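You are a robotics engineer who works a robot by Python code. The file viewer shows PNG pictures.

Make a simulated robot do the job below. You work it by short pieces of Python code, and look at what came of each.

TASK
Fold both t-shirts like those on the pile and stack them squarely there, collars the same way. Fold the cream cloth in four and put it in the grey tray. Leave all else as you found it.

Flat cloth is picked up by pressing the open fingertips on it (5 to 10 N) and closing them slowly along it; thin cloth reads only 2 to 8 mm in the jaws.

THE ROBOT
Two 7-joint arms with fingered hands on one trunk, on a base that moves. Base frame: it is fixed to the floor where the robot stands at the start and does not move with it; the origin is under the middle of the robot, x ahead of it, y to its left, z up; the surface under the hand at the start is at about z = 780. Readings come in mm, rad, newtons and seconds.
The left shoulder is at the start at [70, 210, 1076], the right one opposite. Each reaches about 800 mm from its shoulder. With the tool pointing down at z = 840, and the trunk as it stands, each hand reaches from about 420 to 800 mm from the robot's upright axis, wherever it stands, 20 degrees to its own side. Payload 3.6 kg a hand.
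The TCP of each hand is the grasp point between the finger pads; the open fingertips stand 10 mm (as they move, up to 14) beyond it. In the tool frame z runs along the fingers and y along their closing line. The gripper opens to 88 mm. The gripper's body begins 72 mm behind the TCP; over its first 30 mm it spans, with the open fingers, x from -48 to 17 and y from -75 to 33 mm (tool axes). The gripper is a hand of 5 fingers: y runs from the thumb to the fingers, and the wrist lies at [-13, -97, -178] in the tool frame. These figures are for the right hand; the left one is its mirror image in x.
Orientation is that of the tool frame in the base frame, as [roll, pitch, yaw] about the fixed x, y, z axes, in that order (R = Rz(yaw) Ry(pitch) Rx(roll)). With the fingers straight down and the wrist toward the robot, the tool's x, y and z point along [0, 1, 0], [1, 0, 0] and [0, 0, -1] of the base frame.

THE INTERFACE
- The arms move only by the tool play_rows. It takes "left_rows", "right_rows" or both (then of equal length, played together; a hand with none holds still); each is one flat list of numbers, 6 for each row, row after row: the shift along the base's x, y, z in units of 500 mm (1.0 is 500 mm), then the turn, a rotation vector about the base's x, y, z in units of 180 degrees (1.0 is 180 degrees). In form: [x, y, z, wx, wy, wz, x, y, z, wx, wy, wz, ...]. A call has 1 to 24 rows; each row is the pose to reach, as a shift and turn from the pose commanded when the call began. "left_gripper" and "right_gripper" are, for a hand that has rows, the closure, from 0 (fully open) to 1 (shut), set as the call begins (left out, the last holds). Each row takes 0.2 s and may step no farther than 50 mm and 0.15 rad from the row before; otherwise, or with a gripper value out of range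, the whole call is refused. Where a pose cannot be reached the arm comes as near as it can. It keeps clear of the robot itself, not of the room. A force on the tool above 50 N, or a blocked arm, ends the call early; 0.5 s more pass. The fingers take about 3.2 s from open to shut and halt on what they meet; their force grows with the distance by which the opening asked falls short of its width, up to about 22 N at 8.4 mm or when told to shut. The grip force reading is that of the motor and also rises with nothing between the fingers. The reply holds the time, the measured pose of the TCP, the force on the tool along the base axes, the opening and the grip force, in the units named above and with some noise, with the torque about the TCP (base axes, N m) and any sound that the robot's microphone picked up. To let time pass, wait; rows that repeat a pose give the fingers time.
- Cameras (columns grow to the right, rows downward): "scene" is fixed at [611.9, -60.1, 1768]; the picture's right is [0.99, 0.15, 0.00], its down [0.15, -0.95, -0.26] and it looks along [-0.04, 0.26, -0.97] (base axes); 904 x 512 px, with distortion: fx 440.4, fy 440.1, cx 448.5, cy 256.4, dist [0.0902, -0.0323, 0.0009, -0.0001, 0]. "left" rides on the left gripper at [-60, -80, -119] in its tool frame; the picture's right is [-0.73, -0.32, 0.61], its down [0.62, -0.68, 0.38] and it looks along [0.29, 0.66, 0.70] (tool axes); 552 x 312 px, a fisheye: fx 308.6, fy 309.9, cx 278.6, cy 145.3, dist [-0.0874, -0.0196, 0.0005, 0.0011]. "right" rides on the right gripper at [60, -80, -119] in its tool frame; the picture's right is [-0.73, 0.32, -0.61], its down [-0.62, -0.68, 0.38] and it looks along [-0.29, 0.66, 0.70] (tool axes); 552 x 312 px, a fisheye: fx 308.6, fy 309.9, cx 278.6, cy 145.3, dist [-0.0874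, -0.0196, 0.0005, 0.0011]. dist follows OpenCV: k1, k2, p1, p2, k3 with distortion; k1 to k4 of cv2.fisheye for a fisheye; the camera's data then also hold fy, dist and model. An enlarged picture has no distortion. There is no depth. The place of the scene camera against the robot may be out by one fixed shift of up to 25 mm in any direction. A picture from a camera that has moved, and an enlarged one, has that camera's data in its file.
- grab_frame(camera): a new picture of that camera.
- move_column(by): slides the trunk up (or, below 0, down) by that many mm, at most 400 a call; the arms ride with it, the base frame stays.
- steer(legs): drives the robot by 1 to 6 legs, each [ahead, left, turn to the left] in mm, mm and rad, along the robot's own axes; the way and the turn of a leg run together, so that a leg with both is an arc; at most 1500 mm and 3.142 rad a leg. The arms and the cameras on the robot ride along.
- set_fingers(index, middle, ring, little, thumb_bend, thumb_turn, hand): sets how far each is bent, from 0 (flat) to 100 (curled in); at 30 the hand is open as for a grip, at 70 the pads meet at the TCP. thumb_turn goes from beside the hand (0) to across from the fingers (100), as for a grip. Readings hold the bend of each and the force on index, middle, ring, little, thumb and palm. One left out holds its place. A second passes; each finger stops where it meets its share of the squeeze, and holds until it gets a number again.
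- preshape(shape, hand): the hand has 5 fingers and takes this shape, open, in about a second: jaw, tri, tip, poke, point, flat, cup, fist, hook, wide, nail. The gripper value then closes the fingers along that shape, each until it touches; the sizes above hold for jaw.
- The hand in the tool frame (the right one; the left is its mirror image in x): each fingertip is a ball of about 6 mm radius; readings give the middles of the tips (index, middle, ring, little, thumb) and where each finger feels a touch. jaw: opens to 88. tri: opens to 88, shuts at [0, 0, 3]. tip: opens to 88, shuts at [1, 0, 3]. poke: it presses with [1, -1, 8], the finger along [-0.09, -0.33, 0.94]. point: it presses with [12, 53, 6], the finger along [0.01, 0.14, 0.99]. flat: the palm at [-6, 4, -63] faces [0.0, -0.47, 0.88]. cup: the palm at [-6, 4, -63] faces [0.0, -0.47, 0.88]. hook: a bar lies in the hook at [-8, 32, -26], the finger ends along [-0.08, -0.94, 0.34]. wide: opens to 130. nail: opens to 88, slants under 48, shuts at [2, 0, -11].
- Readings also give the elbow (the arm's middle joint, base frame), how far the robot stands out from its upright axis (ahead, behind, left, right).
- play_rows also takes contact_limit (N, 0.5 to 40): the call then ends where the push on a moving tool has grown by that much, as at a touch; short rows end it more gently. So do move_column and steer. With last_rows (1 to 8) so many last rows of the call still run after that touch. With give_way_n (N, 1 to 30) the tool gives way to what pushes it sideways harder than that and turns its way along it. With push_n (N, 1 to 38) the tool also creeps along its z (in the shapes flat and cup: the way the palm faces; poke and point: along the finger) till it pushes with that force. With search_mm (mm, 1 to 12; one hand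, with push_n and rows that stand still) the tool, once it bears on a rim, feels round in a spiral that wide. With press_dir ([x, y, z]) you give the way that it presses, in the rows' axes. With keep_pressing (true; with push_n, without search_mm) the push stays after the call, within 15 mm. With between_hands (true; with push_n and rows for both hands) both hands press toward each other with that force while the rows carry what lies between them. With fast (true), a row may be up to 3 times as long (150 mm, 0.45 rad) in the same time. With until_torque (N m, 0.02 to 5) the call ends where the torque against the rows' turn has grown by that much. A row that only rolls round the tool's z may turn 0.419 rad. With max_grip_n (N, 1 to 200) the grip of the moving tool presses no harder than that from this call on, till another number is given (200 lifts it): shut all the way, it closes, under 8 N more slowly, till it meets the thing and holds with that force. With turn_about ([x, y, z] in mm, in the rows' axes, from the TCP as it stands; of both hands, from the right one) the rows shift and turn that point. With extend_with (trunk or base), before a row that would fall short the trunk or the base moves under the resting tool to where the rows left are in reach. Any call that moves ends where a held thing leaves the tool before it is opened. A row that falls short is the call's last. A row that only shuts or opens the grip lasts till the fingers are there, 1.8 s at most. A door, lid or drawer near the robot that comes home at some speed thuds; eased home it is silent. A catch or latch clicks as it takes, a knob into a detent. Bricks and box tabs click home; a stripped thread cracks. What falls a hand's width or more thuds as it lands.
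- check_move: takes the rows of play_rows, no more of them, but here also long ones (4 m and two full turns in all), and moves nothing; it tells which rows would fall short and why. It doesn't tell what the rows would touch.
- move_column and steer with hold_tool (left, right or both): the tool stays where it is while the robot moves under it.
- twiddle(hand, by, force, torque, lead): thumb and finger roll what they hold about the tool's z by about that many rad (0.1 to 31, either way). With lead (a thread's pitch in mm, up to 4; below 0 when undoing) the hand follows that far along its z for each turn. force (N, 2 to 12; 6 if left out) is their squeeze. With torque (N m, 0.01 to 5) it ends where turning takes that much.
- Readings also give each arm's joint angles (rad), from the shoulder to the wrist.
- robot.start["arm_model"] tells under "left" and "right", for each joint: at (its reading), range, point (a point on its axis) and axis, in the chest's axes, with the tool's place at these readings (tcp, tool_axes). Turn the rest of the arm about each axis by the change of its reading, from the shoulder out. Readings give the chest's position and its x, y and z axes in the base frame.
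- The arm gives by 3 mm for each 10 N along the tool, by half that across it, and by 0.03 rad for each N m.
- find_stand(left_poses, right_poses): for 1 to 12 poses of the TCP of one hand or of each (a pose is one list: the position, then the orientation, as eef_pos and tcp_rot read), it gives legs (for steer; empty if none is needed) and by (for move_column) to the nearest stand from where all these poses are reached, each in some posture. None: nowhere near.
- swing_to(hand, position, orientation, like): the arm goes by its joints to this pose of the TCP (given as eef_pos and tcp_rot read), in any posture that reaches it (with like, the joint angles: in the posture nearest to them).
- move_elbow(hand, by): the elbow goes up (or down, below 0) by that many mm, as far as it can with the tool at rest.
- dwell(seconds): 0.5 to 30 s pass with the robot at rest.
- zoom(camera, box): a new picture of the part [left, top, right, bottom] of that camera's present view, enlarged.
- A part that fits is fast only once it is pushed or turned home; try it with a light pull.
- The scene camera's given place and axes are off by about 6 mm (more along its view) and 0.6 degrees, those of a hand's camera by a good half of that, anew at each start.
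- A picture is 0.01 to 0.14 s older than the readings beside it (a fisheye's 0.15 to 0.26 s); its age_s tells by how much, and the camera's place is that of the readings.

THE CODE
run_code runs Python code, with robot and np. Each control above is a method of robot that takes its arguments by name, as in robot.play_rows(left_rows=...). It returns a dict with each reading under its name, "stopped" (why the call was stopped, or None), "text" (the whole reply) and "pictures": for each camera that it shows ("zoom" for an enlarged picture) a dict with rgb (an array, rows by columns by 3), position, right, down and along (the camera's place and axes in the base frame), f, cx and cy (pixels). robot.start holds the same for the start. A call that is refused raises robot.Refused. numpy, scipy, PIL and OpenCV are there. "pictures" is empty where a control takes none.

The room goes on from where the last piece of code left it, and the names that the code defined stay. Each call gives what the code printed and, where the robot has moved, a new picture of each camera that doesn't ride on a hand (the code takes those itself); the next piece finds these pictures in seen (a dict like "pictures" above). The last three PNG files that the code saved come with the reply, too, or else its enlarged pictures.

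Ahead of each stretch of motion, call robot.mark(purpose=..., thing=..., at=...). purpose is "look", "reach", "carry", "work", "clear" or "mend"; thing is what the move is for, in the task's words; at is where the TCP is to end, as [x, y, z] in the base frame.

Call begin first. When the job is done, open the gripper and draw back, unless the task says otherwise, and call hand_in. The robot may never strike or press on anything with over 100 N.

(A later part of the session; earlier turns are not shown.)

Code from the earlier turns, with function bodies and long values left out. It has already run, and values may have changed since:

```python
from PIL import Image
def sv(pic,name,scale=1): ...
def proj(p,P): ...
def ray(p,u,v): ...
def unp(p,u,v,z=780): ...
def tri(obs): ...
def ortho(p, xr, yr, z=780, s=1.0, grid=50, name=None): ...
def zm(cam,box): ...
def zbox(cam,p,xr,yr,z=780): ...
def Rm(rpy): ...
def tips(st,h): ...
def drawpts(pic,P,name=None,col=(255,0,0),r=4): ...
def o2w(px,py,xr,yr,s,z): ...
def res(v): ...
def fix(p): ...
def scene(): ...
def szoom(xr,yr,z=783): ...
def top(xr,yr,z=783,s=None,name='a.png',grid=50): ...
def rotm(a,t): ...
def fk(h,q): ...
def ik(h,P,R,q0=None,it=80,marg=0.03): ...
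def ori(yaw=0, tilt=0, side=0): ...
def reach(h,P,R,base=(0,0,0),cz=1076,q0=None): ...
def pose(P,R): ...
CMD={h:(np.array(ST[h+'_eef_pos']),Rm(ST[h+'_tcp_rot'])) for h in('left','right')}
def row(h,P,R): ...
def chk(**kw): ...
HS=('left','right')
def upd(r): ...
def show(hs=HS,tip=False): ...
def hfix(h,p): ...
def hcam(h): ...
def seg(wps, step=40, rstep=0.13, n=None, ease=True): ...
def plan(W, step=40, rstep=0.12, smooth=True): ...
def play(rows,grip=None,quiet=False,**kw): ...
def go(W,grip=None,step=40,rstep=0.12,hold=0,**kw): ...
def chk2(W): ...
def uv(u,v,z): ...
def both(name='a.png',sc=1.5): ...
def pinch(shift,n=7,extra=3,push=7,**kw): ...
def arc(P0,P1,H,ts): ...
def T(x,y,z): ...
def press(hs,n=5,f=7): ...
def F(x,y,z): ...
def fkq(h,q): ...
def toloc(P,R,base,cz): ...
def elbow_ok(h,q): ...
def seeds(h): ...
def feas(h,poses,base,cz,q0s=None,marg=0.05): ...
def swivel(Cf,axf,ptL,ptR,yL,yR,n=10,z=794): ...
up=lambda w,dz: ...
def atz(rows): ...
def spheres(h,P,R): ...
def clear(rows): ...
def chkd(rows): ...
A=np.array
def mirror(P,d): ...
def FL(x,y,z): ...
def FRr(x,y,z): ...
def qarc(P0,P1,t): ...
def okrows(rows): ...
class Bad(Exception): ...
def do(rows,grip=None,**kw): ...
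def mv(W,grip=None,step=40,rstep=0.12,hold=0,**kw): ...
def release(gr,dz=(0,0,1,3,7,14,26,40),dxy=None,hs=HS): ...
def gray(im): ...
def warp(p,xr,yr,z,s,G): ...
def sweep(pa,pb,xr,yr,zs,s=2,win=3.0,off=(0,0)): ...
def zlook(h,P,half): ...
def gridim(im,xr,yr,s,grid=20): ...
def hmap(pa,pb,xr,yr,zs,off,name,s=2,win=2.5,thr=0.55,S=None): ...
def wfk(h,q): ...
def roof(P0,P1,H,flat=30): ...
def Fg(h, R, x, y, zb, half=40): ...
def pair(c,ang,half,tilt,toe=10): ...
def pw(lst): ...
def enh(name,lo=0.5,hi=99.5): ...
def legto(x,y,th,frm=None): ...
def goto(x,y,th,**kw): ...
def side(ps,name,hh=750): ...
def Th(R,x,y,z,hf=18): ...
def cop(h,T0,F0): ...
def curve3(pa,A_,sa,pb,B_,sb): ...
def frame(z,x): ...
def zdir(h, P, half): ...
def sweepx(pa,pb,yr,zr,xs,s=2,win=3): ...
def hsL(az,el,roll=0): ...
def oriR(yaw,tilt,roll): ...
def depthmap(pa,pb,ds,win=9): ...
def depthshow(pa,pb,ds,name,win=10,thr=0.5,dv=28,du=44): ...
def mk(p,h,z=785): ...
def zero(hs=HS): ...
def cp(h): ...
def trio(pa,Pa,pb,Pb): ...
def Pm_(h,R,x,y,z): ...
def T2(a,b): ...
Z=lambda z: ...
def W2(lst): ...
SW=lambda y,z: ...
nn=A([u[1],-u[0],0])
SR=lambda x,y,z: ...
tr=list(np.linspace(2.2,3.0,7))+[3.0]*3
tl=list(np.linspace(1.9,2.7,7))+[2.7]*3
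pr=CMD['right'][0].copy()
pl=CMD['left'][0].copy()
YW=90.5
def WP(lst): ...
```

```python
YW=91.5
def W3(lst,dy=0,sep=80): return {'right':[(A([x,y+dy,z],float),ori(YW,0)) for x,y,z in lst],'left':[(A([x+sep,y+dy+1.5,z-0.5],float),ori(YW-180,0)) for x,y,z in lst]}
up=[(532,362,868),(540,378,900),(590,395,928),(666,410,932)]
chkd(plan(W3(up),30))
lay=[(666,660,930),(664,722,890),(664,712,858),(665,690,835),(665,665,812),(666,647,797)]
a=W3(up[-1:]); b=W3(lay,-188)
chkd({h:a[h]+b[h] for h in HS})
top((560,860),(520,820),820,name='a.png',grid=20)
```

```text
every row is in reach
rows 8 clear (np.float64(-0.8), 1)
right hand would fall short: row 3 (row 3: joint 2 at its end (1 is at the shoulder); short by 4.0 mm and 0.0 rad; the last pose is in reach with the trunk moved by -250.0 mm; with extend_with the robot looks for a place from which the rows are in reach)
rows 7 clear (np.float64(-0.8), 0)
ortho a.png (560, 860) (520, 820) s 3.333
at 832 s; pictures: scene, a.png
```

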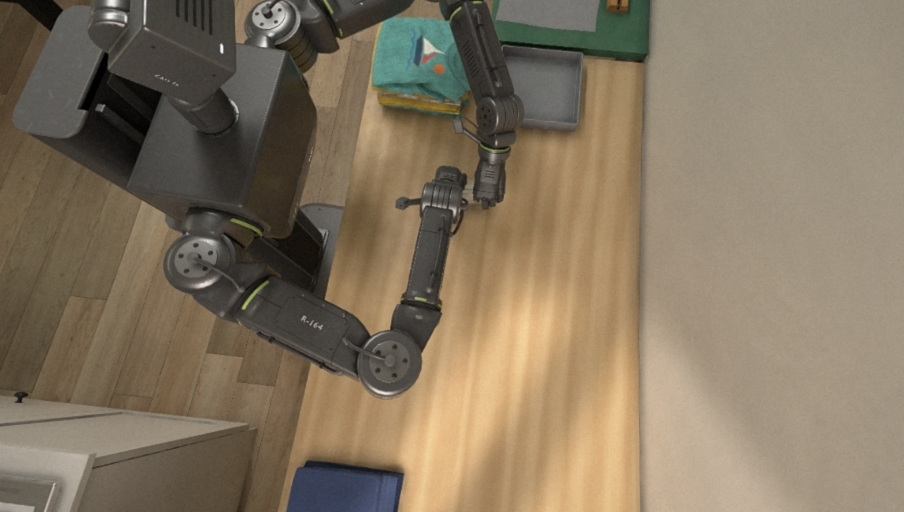

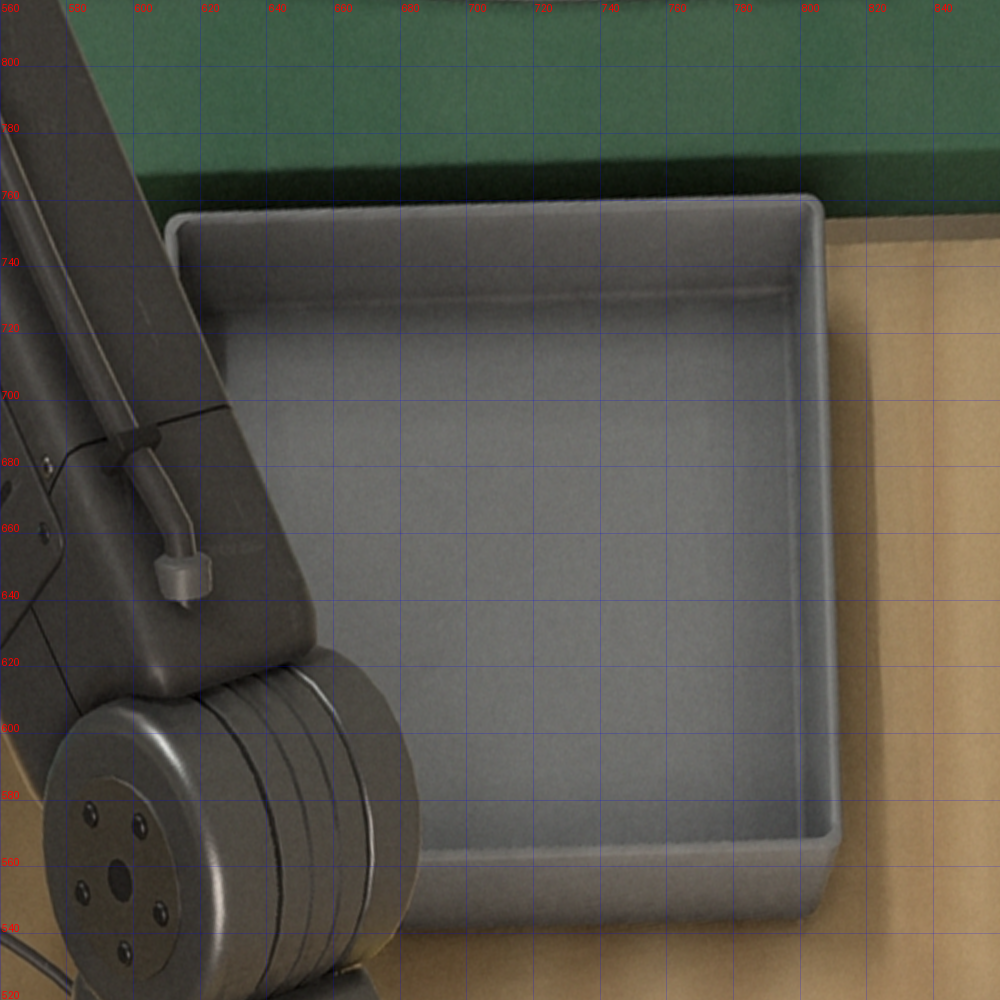

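```python
lay=[(663,660,928),(662,708,892),(662,703,858),(663,684,835),(663.5,662,812),(664,645,797)]
up=[(532,362,868),(540,378,900),(590,395,926),(663,410,930)]
a=W3(up[-1:]); b=W3(lay,-194)
chkd({h:a[h]+b[h] for h in HS})
robot.mark(purpose='carry',thing='cream cloth',at=[743,411,930])
play(plan(W3(up,sep=79.5),18),quiet=True)
show()
L,Rr=both('b.png',1.6)
side([zlook('left',CMD['left'][0]-nn*40-Z(50),130),zlook('right',CMD['right'][0]+nn*10-Z(40),130)],'a.png',800)
```

```text
every row is in reach
rows 7 clear (np.float64(-0.8), 0)
t 834.6 stop None base [149.1, 267.5, -0.008] chest z 1078.4
  left [742.2, 411.5, 929.2] [3.14, 0.002, 0.021] F [-2.2, -0.7, -0.8] gap 0.0 gf 22.0 ff [0.0, 0.0, 0.0, 0.1, 0.0, 0.1] q [1.72, 0.63, -1.74, 1.19, 2.28, -1.21, -1.11] el [486.0, 637.0, 1114.0]
  right [663.4, 410.1, 929.8] [-3.138, 0.0, -3.114] F [2.5, -0.1, 1.3] gap 1.7 gf 22.3 ff [0.0, 0.0, 0.1, 0.0, 0.1, 0.0] q [1.59, 0.09, -1.49, 1.24, 1.86, -1.08, -0.52] el [529.0, 61.0, 1086.0]
at 835 s; pictures: scene, b.png, a.png
```

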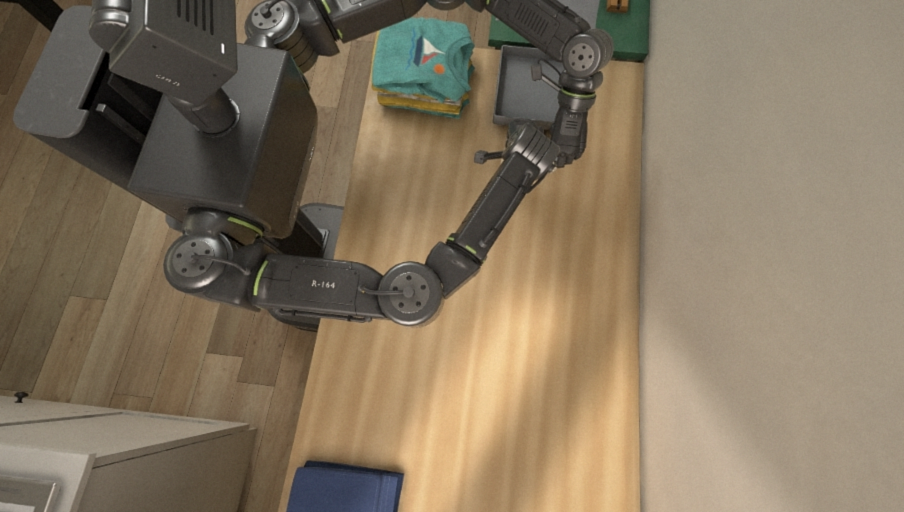

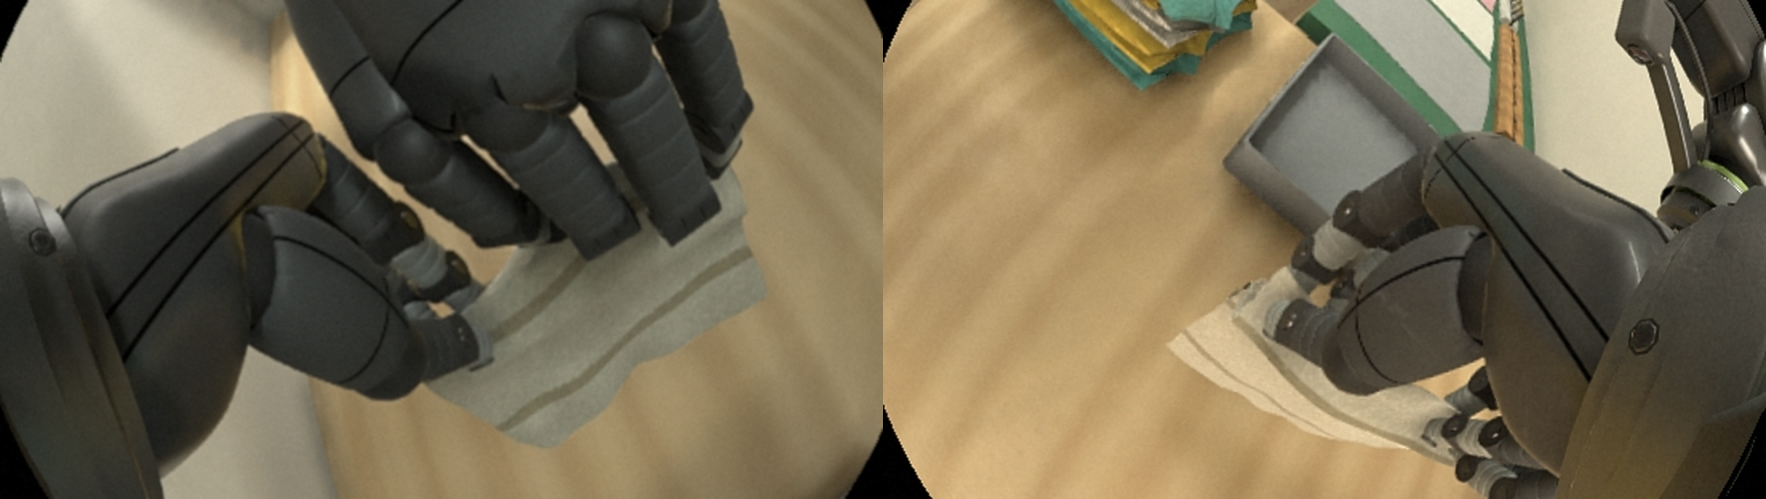

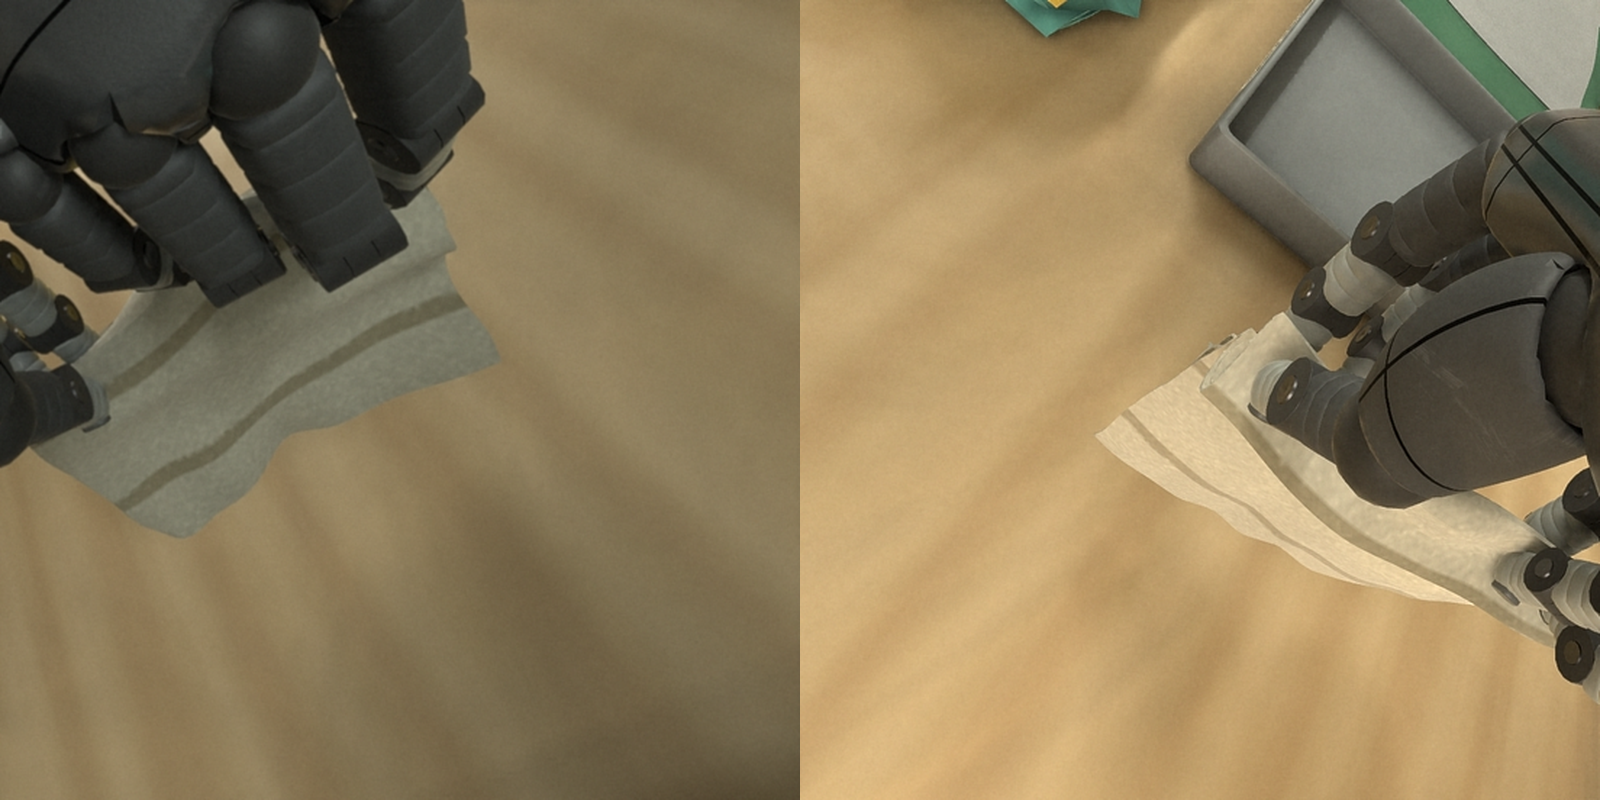

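```python
pL=zlook('left',CMD['left'][0]-nn*40-Z(50),130); pR=zlook('right',CMD['right'][0]+nn*10-Z(40),130)
k=pL['rgb'].shape[0]/800
print(tri([(pL,500*k,360*k),(pR,297*k,435*k)]))
robot.mark(purpose='carry',thing='cream cloth',at=[743,606,930])
goto(150,462,-0.004)
show()
L,Rr=both('b.png',1.6)
```

```text
(array([649.003, 428.846, 796.704]), [6.046649893205297, 6.04664989320497])
t 837.1 stop None base [150.8, 461.9, -0.007] chest z 1078.3
  left [743.5, 604.5, 929.1] [3.138, 0.0, 0.023] F [-2.4, -0.6, -0.4] gap 0.0 gf 22.2 ff [0.1, 0.0, 0.0, 0.0, 0.1, 0.0] q [1.72, 0.63, -1.74, 1.2, 2.28, -1.21, -1.11] el [487.0, 829.0, 1114.0]
  right [664.8, 602.8, 929.0] [-3.136, 0.0, -3.115] F [3.0, -0.5, 0.5] gap 1.7 gf 22.4 ff [0.1, 0.0, 0.0, 0.1, 0.0, 0.0] q [1.59, 0.09, -1.49, 1.24, 1.86, -1.08, -0.52] el [530.0, 252.0, 1086.0]
at 838 s; pictures: scene, b.png
```

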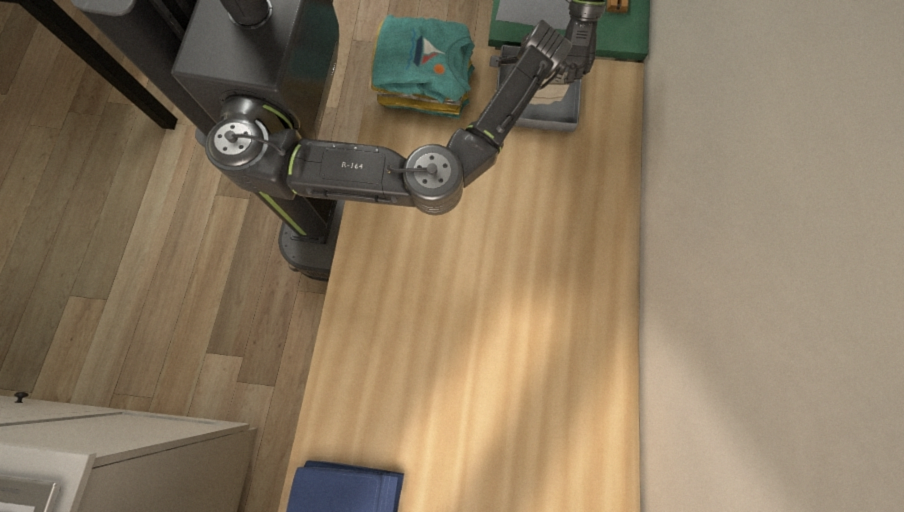

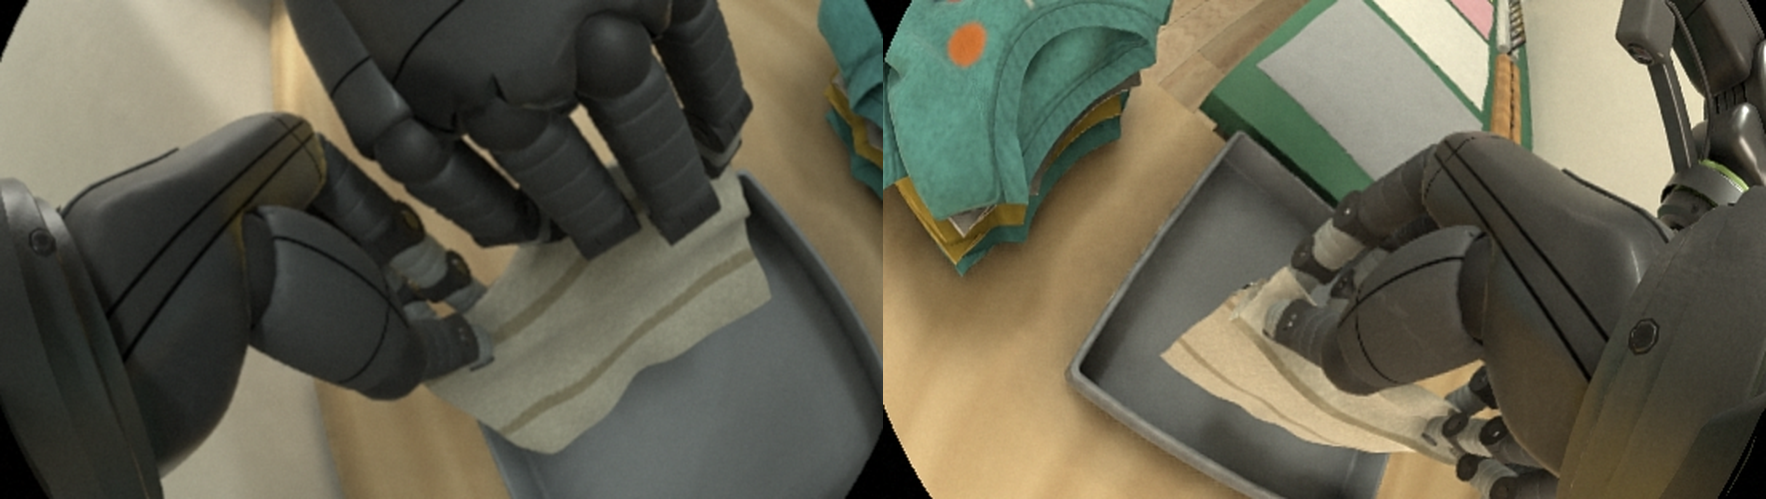

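```python
pS=szoom((620,800),(560,700),860); pR=zlook('right',CMD['right'][0]+nn*30-Z(50),140); pL=zlook('left',CMD['left'][0]-nn*40-Z(50),130)
Image.fromarray(pS['rgb']).save('a.png'); print(pS['rgb'].shape,pR['rgb'].shape,pL['rgb'].shape)
side([pL,pR],'b.png',828)
```

```text
(513, 904, 3) (552, 552, 3) (552, 552, 3)
at 838 s; pictures: a.png, b.png
```

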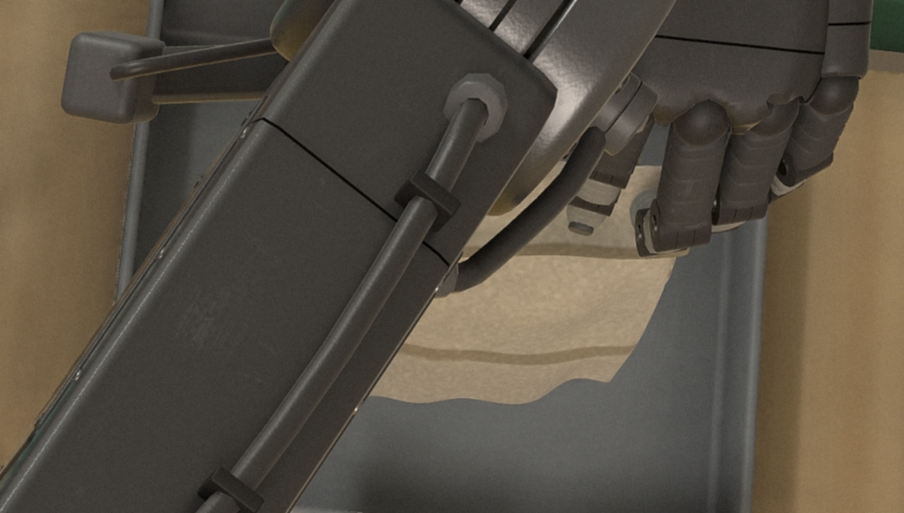

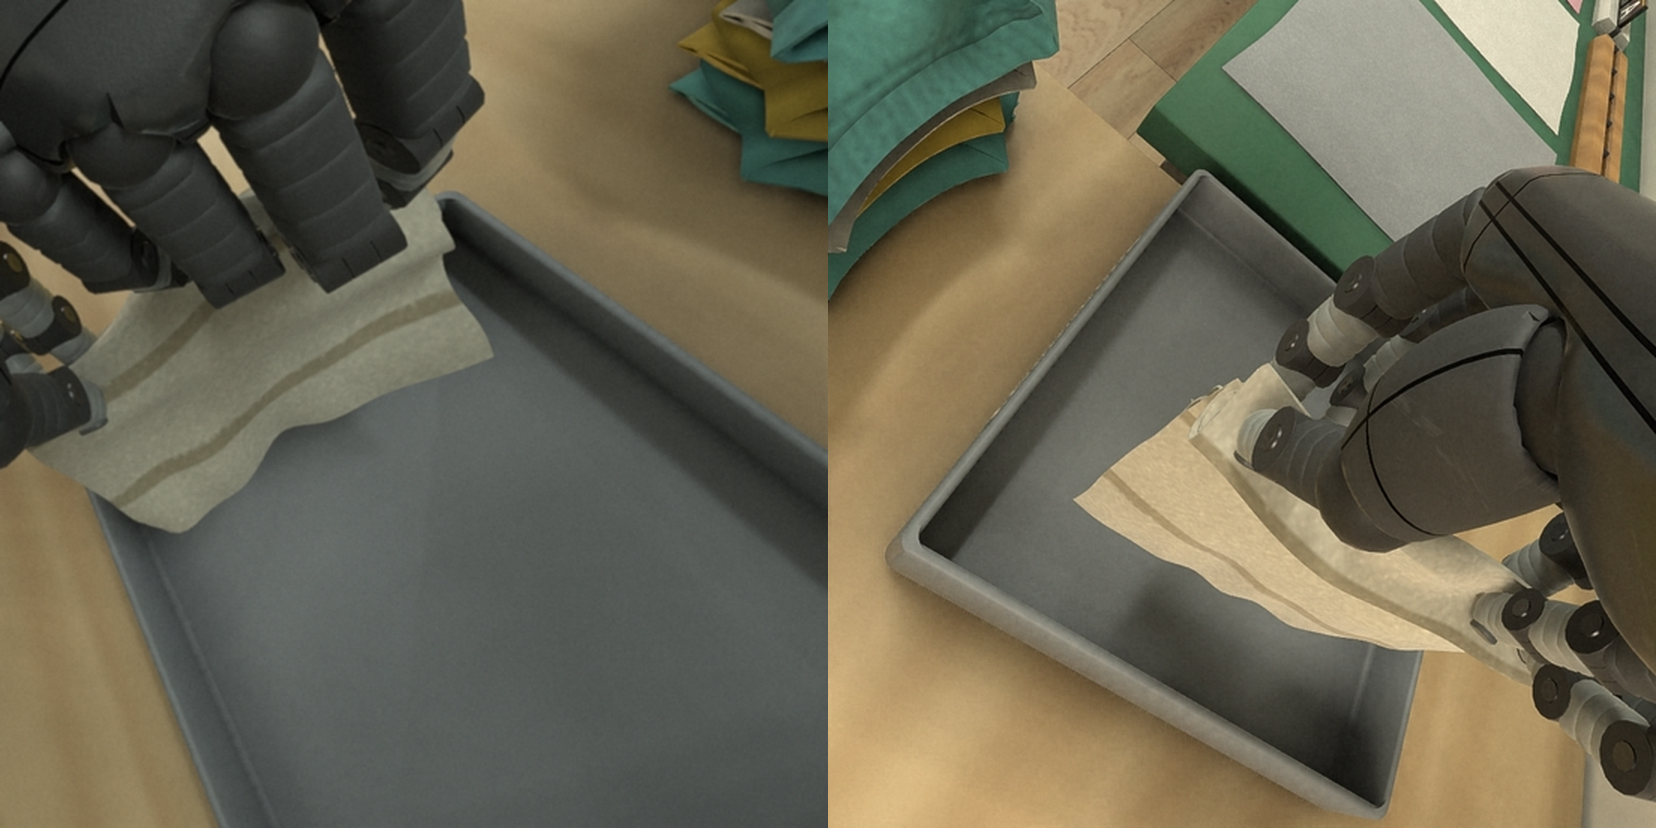

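```python
S=[(385,397),(420,403),(470,399),(525,403),(570,380),(610,381)]
Rp=[(1073,499),(1110,532),(1190,568),(1230,595),(1290,627),(1380,646)]
Lp=[(493,356),(400,390),(285,432),(240,490),(185,531)]
for z in (832,840,848,856):
    print(z,'S',[unp(pS,u_,v_,z)[:2].round().astype(int).tolist() for u_,v_ in S])
    print('    R',[unp(pR,(u_-828)/1.5,v_/1.5,z)[:2].round().astype(int).tolist() for u_,v_ in Rp])
    print('    L',[unp(pL,u_/1.5,v_/1.5,z)[:2].round().astype(int).tolist() for u_,v_ in Lp])
# tray rim corners in the right camera
print([unp(pR,(u_-828)/1.5,v_/1.5,820)[:2].round().tolist() for u_,v_ in [(915,535),(1200,178),(1378,806)]])
```

```text
832 S [[697, 598], [708, 597], [723, 601], [739, 602], [752, 612], [764, 614]]
    R [[648, 597], [664, 595], [694, 600], [712, 600], [738, 603], [779, 616]]
    L [[651, 629], [678, 624], [718, 616], [743, 625], [770, 628]]
840 S [[696, 592], [707, 592], [722, 595], [738, 597], [751, 606], [762, 608]]
    R [[647, 594], [662, 592], [691, 597], [708, 597], [734, 600], [772, 613]]
    L [[652, 631], [678, 626], [717, 619], [741, 627], [767, 630]]
848 S [[696, 586], [706, 586], [721, 590], [737, 591], [749, 601], [761, 602]]
    R [[645, 591], [660, 589], [688, 594], [704, 594], [729, 597], [766, 609]]
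    L [[653, 633], [679, 628], [715, 621], [739, 630], [764, 632]]
856 S [[695, 581], [705, 580], [719, 584], [736, 585], [748, 595], [760, 596]]
    R [[644, 588], [658, 587], [685, 591], [700, 591], [724, 594], [760, 606]]
    L [[655, 635], [679, 630], [714, 623], [737, 632], [760, 634]]
[[619.0, 568.0], [615.0, 752.0], [807.0, 572.0]]
at 838 s; pictures: none, as the robot has not moved
```

```python
robot.mark(purpose='carry',thing='cream cloth',at=[744,640,797])
r1=plan(W3([(663,670,922),(661,710,902),(660,720,884)],sep=79.3),20)
chkd(r1)
play(r1,quiet=True)
r2=plan(W3([(660.5,712,874),(661,700,869),(662,686,864),(662.5,674,857)],sep=79.3),12); chkd(r2)
play(r2,quiet=True)
show()
L,Rr=both('b.png',1.6)
side([zlook('left',CMD['left'][0]-nn*40-Z(50)+A([0,25,0]),130),zlook('right',CMD['right'][0]+nn*20-Z(50),130)],'a.png',800)
```

```text
every row is in reach
rows 7 clear (np.float64(-1.7), 0)
every row is in reach
rows 5 clear (np.float64(-1.5), 0)
t 841.4 stop None base [150.8, 461.9, -0.007] chest z 1079.1
  left [741.5, 675.8, 855.9] [-3.136, 0.003, 0.032] F [-4.1, -0.9, 0.0] gap 0.0 gf 22.3 ff [0.1, 0.0, 0.0, 0.0, 0.0, 0.0] q [1.59, 0.74, -1.76, 1.14, 2.28, -1.2, -1.31] el [472.0, 856.0, 1078.0]
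  right [661.9, 674.0, 856.8] [3.142, -0.003, -3.114] F [4.0, 0.7, 1.0] gap 1.7 gf 22.3 ff [0.0, 0.1, 0.0, 0.0, 0.1, 0.0] q [1.46, -0.16, -1.54, 0.95, 1.8, -0.99, -0.6] el [519.0, 328.0, 1047.0]
at 841 s; pictures: scene, b.png, a.png
```

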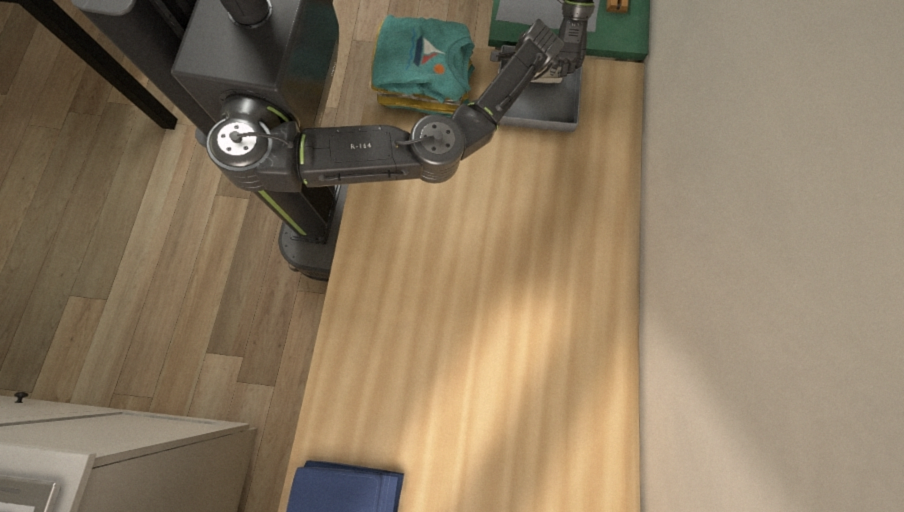

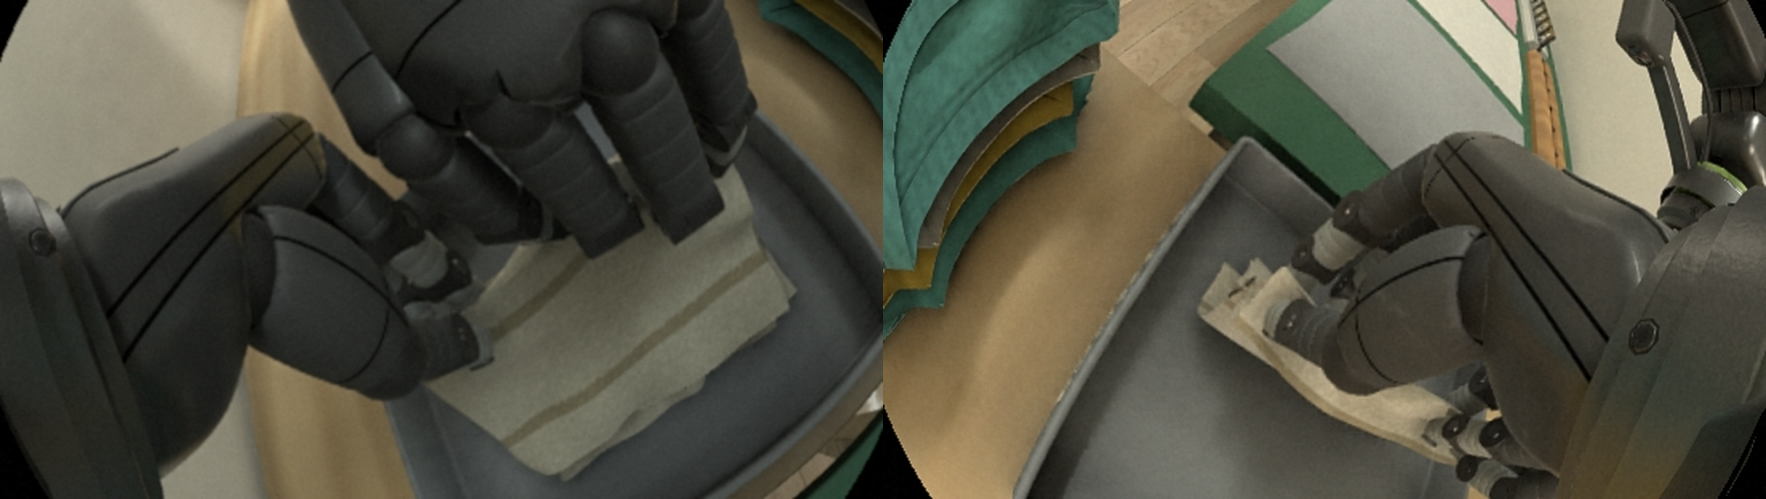

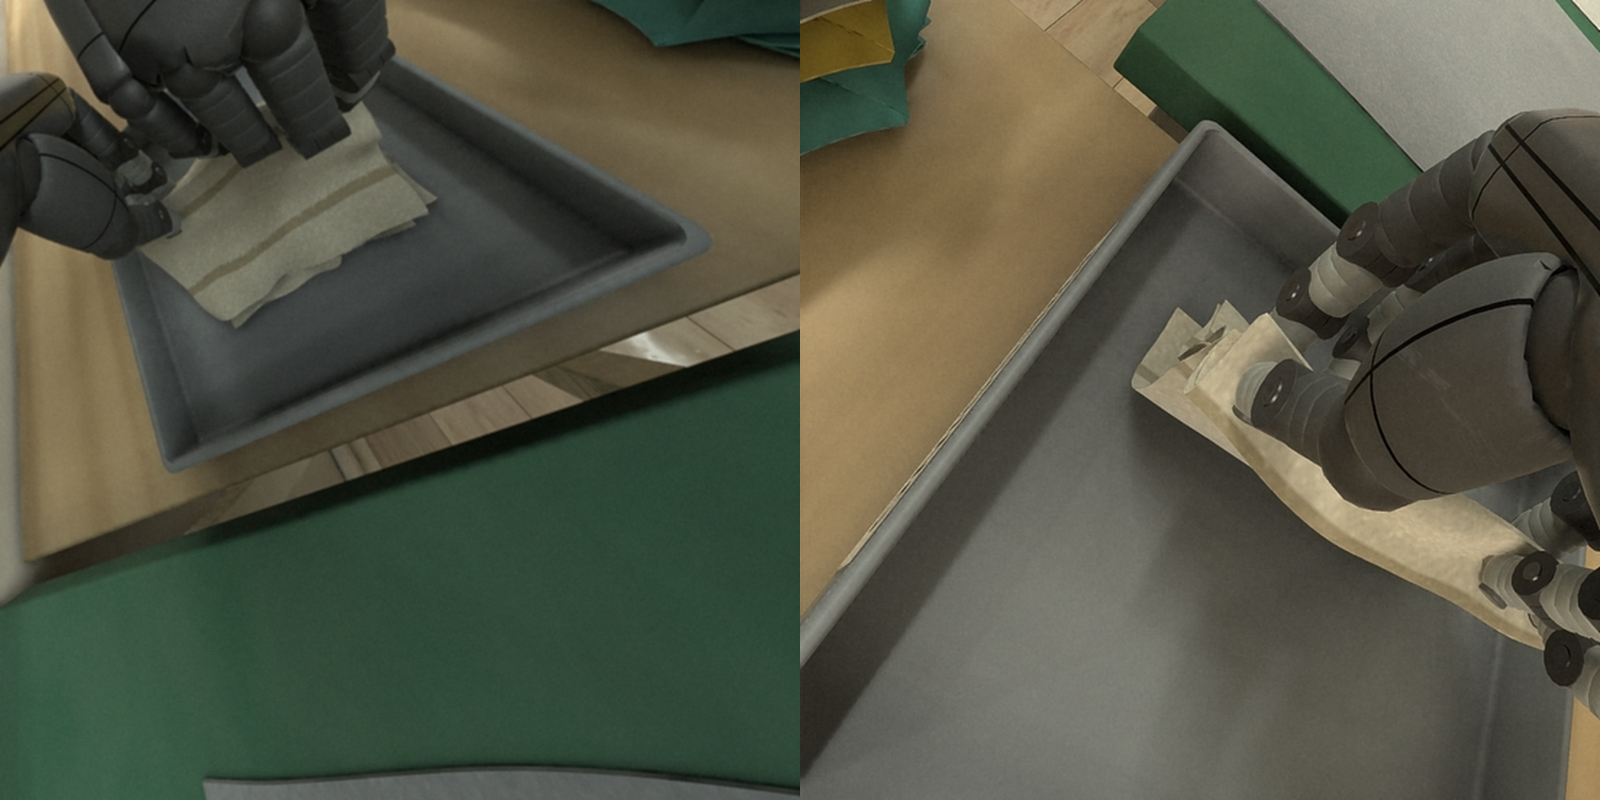

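```python
pL=zlook('left',CMD['left'][0]-nn*40-Z(50)+A([0,25,0]),130)
print([unp(pL,u_*552/800,v_*552/800,785)[:2].round().tolist() for u_,v_ in [(437,198),(415,222),(338,265),(237,327)]])
r3=plan(W3([(662.5,660,842),(663,648,824),(663,640,810)],sep=78.5),9); chkd(r3)
play(r3,quiet=True)
show()
L,Rr=both('b.png',1.6)
side([zlook('left',CMD['left'][0]-nn*40-Z(20)+A([0,30,0]),130),zlook('right',CMD['right'][0]+nn*20-Z(15),130)],'a.png',800)
```

```text
[[640.0, 717.0], [654.0, 722.0], [694.0, 723.0], [759.0, 727.0]]
every row is in reach
rows 7 clear (np.float64(-2.2), 2)
t 843.3 stop None base [150.8, 461.8, -0.007] chest z 1079.1
  left [741.8, 641.3, 809.9] [-3.142, 0.0, 0.021] F [-2.9, -1.3, -0.2] gap 0.0 gf 21.5 ff [0.1, 0.1, 0.1, 0.0, 0.0, 0.1] q [1.49, 0.67, -1.74, 1.13, 2.24, -1.1, -1.31] el [482.0, 840.0, 1054.0]
  right [662.8, 639.8, 810.2] [3.14, 0.004, -3.114] F [3.1, 0.0, 0.4] gap 1.7 gf 21.9 ff [0.0, 0.1, 0.0, 0.1, 0.0, 0.0] q [1.37, -0.05, -1.57, 1.07, 1.74, -0.92, -0.61] el [521.0, 294.0, 1020.0]
at 843 s; pictures: scene, b.png, a.png
```

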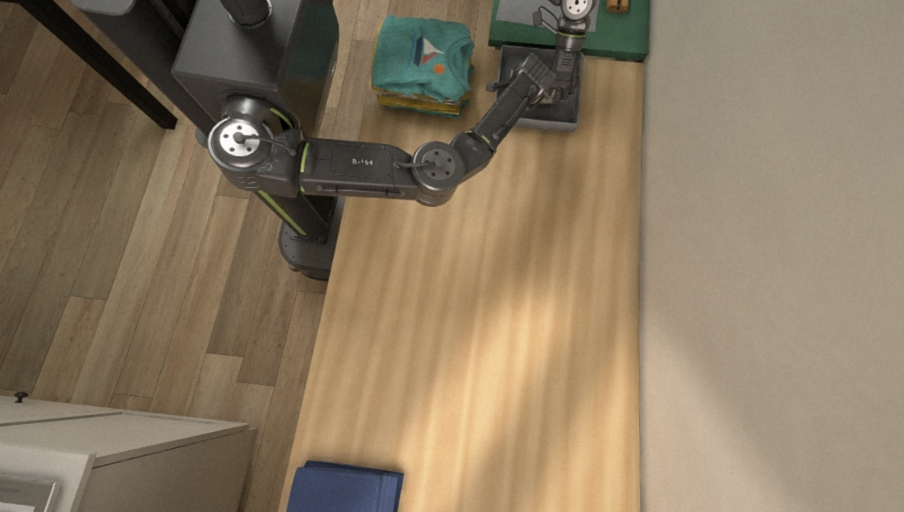

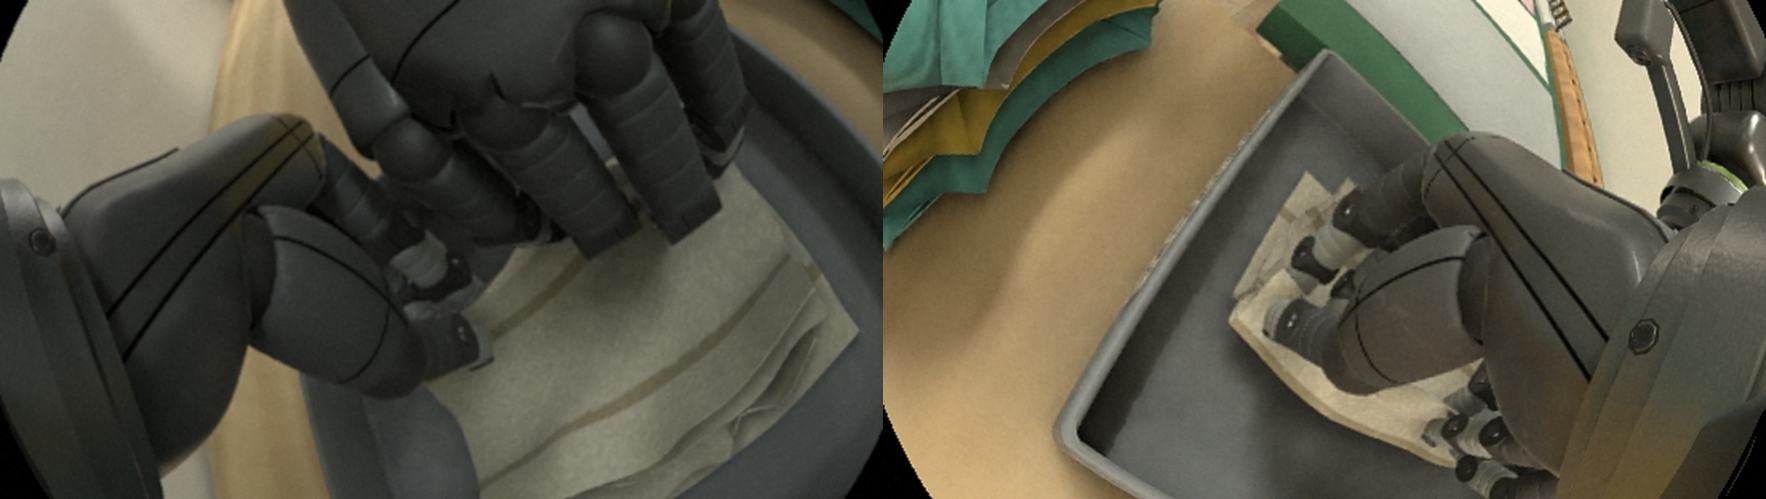

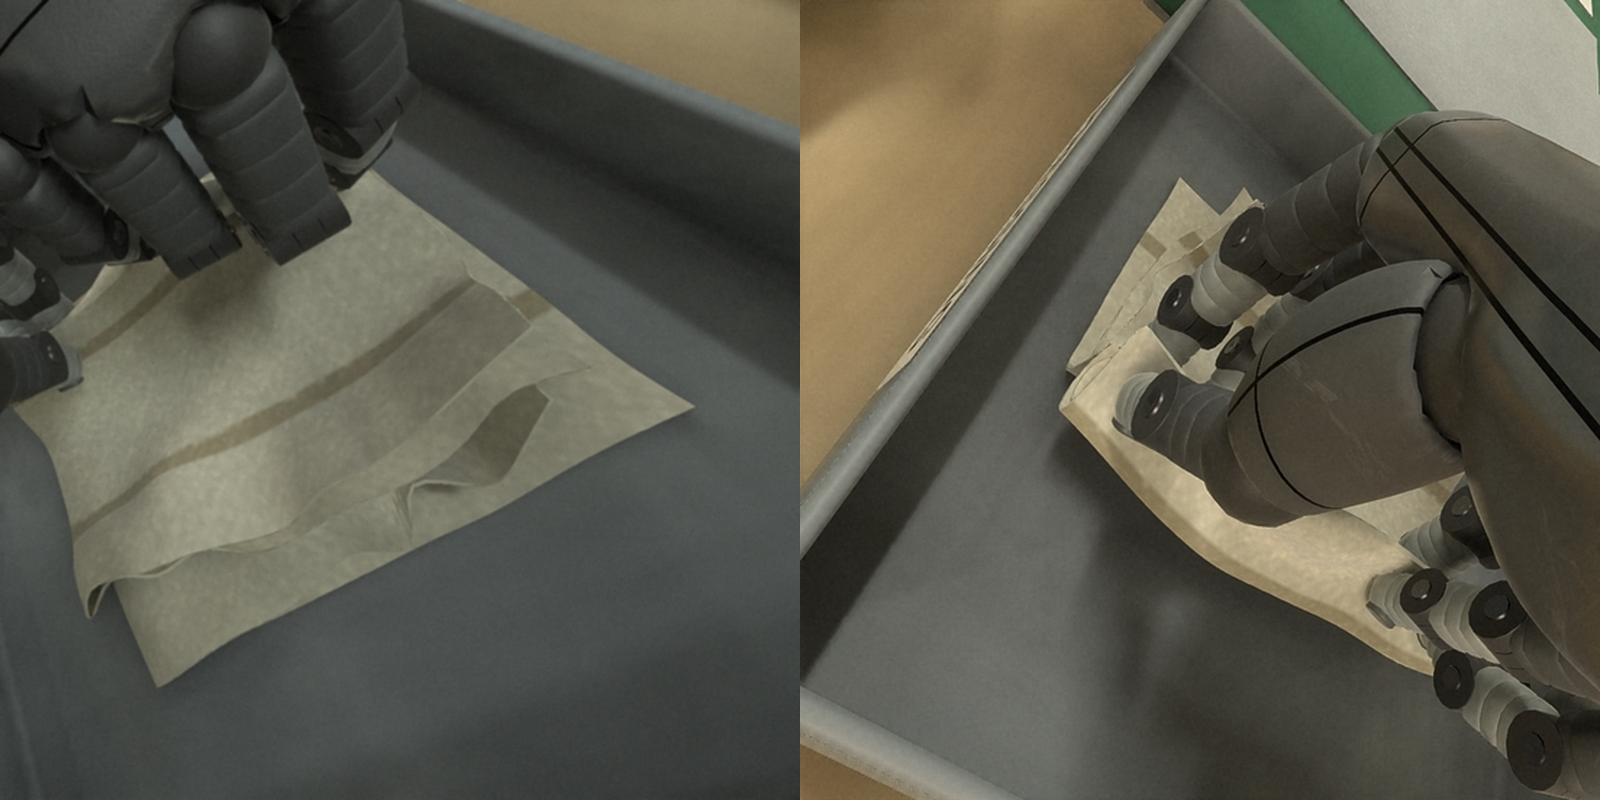

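```python
play(plan(W3([(663,638,803),(663,638,798)],sep=78.5),4),quiet=True,contact_limit=5)
show(tip=True)
robot.mark(purpose='clear',thing='cream cloth',at=[742,634,798])
pr,Rr_=CMD['right']; pl,Rl_=CMD['left']
ds=np.linspace(0.5,5,9)
play({'right':[(pr+A([0,-d,0]),Rr_) for d in ds],'left':[(pl+A([0,-d,0]),Rl_) for d in ds]},grip={'left':0.45,'right':0.45},quiet=True)
show(tip=True)
L,Rr=both('b.png',1.6)
side([zlook('left',CMD['left'][0]-nn*40-Z(10)+A([0,30,0]),130),zlook('right',CMD['right'][0]+nn*20-Z(10),130)],'a.png',800)
```

```text
t 844.6 stop None base [150.8, 461.8, -0.007] chest z 1079.3
  left [741.3, 638.9, 798.5] [3.14, 0.002, 0.031] F [-1.4, -0.7, 1.8] gap 0.0 gf 22.3 ff [0.1, 0.0, 0.0, 0.0, 0.1, 0.0] q [1.47, 0.67, -1.74, 1.13, 2.24, -1.08, -1.31] el [483.0, 837.0, 1048.0]
    tips [[736.1, 636.1, 794.1], [751.8, 637.4, 795.1], [765.1, 640.7, 796.9], [777.6, 640.9, 808.6], [740.3, 649.3, 795.9]]
  right [662.9, 638.2, 799.4] [3.142, -0.002, -3.119] F [3.2, 0.4, 3.8] gap 1.8 gf 22.1 ff [0.0, 0.0, 0.1, 0.0, 0.1, 0.0] q [1.35, -0.05, -1.57, 1.05, 1.74, -0.92, -0.63] el [520.0, 295.0, 1013.0]
    tips [[654.0, 648.4, 794.6], [673.0, 643.7, 796.8], [686.1, 640.5, 797.9], [698.5, 641.1, 809.1], [656.8, 635.1, 798.5]]
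t 847.6 stop None base [150.8, 461.9, -0.007] chest z 1077.3
  left [741.7, 635.2, 797.7] [3.14, 0.0, 0.031] F [0.0, -0.1, -0.6] gap 49.1 gf 0.0 ff [0.1, 0.0, 0.1, 0.0, 0.0, 0.1] q [1.49, 0.66, -1.78, 1.13, 2.26, -1.06, -1.31] el [484.0, 836.0, 1050.0]
    tips [[737.2, 604.8, 793.3], [751.5, 605.7, 794.8], [766.5, 606.1, 797.8], [779.2, 603.3, 808.8], [740.7, 665.6, 795.4]]
  right [663.0, 633.6, 797.5] [3.142, -0.003, -3.119] F [-0.2, -0.8, 0.6] gap 48.4 gf 0.1 ff [0.0, 0.1, 0.1, 0.1, 0.0, 0.0] q [1.37, -0.04, -1.6, 1.07, 1.77, -0.9, -0.63] el [521.0, 290.0, 1016.0]
    tips [[657.5, 664.9, 794.5], [672.1, 662.9, 793.1], [686.4, 665.1, 797.0], [697.1, 666.8, 807.1], [664.0, 602.5, 794.0]]
at 848 s; pictures: scene, b.png, a.png
```

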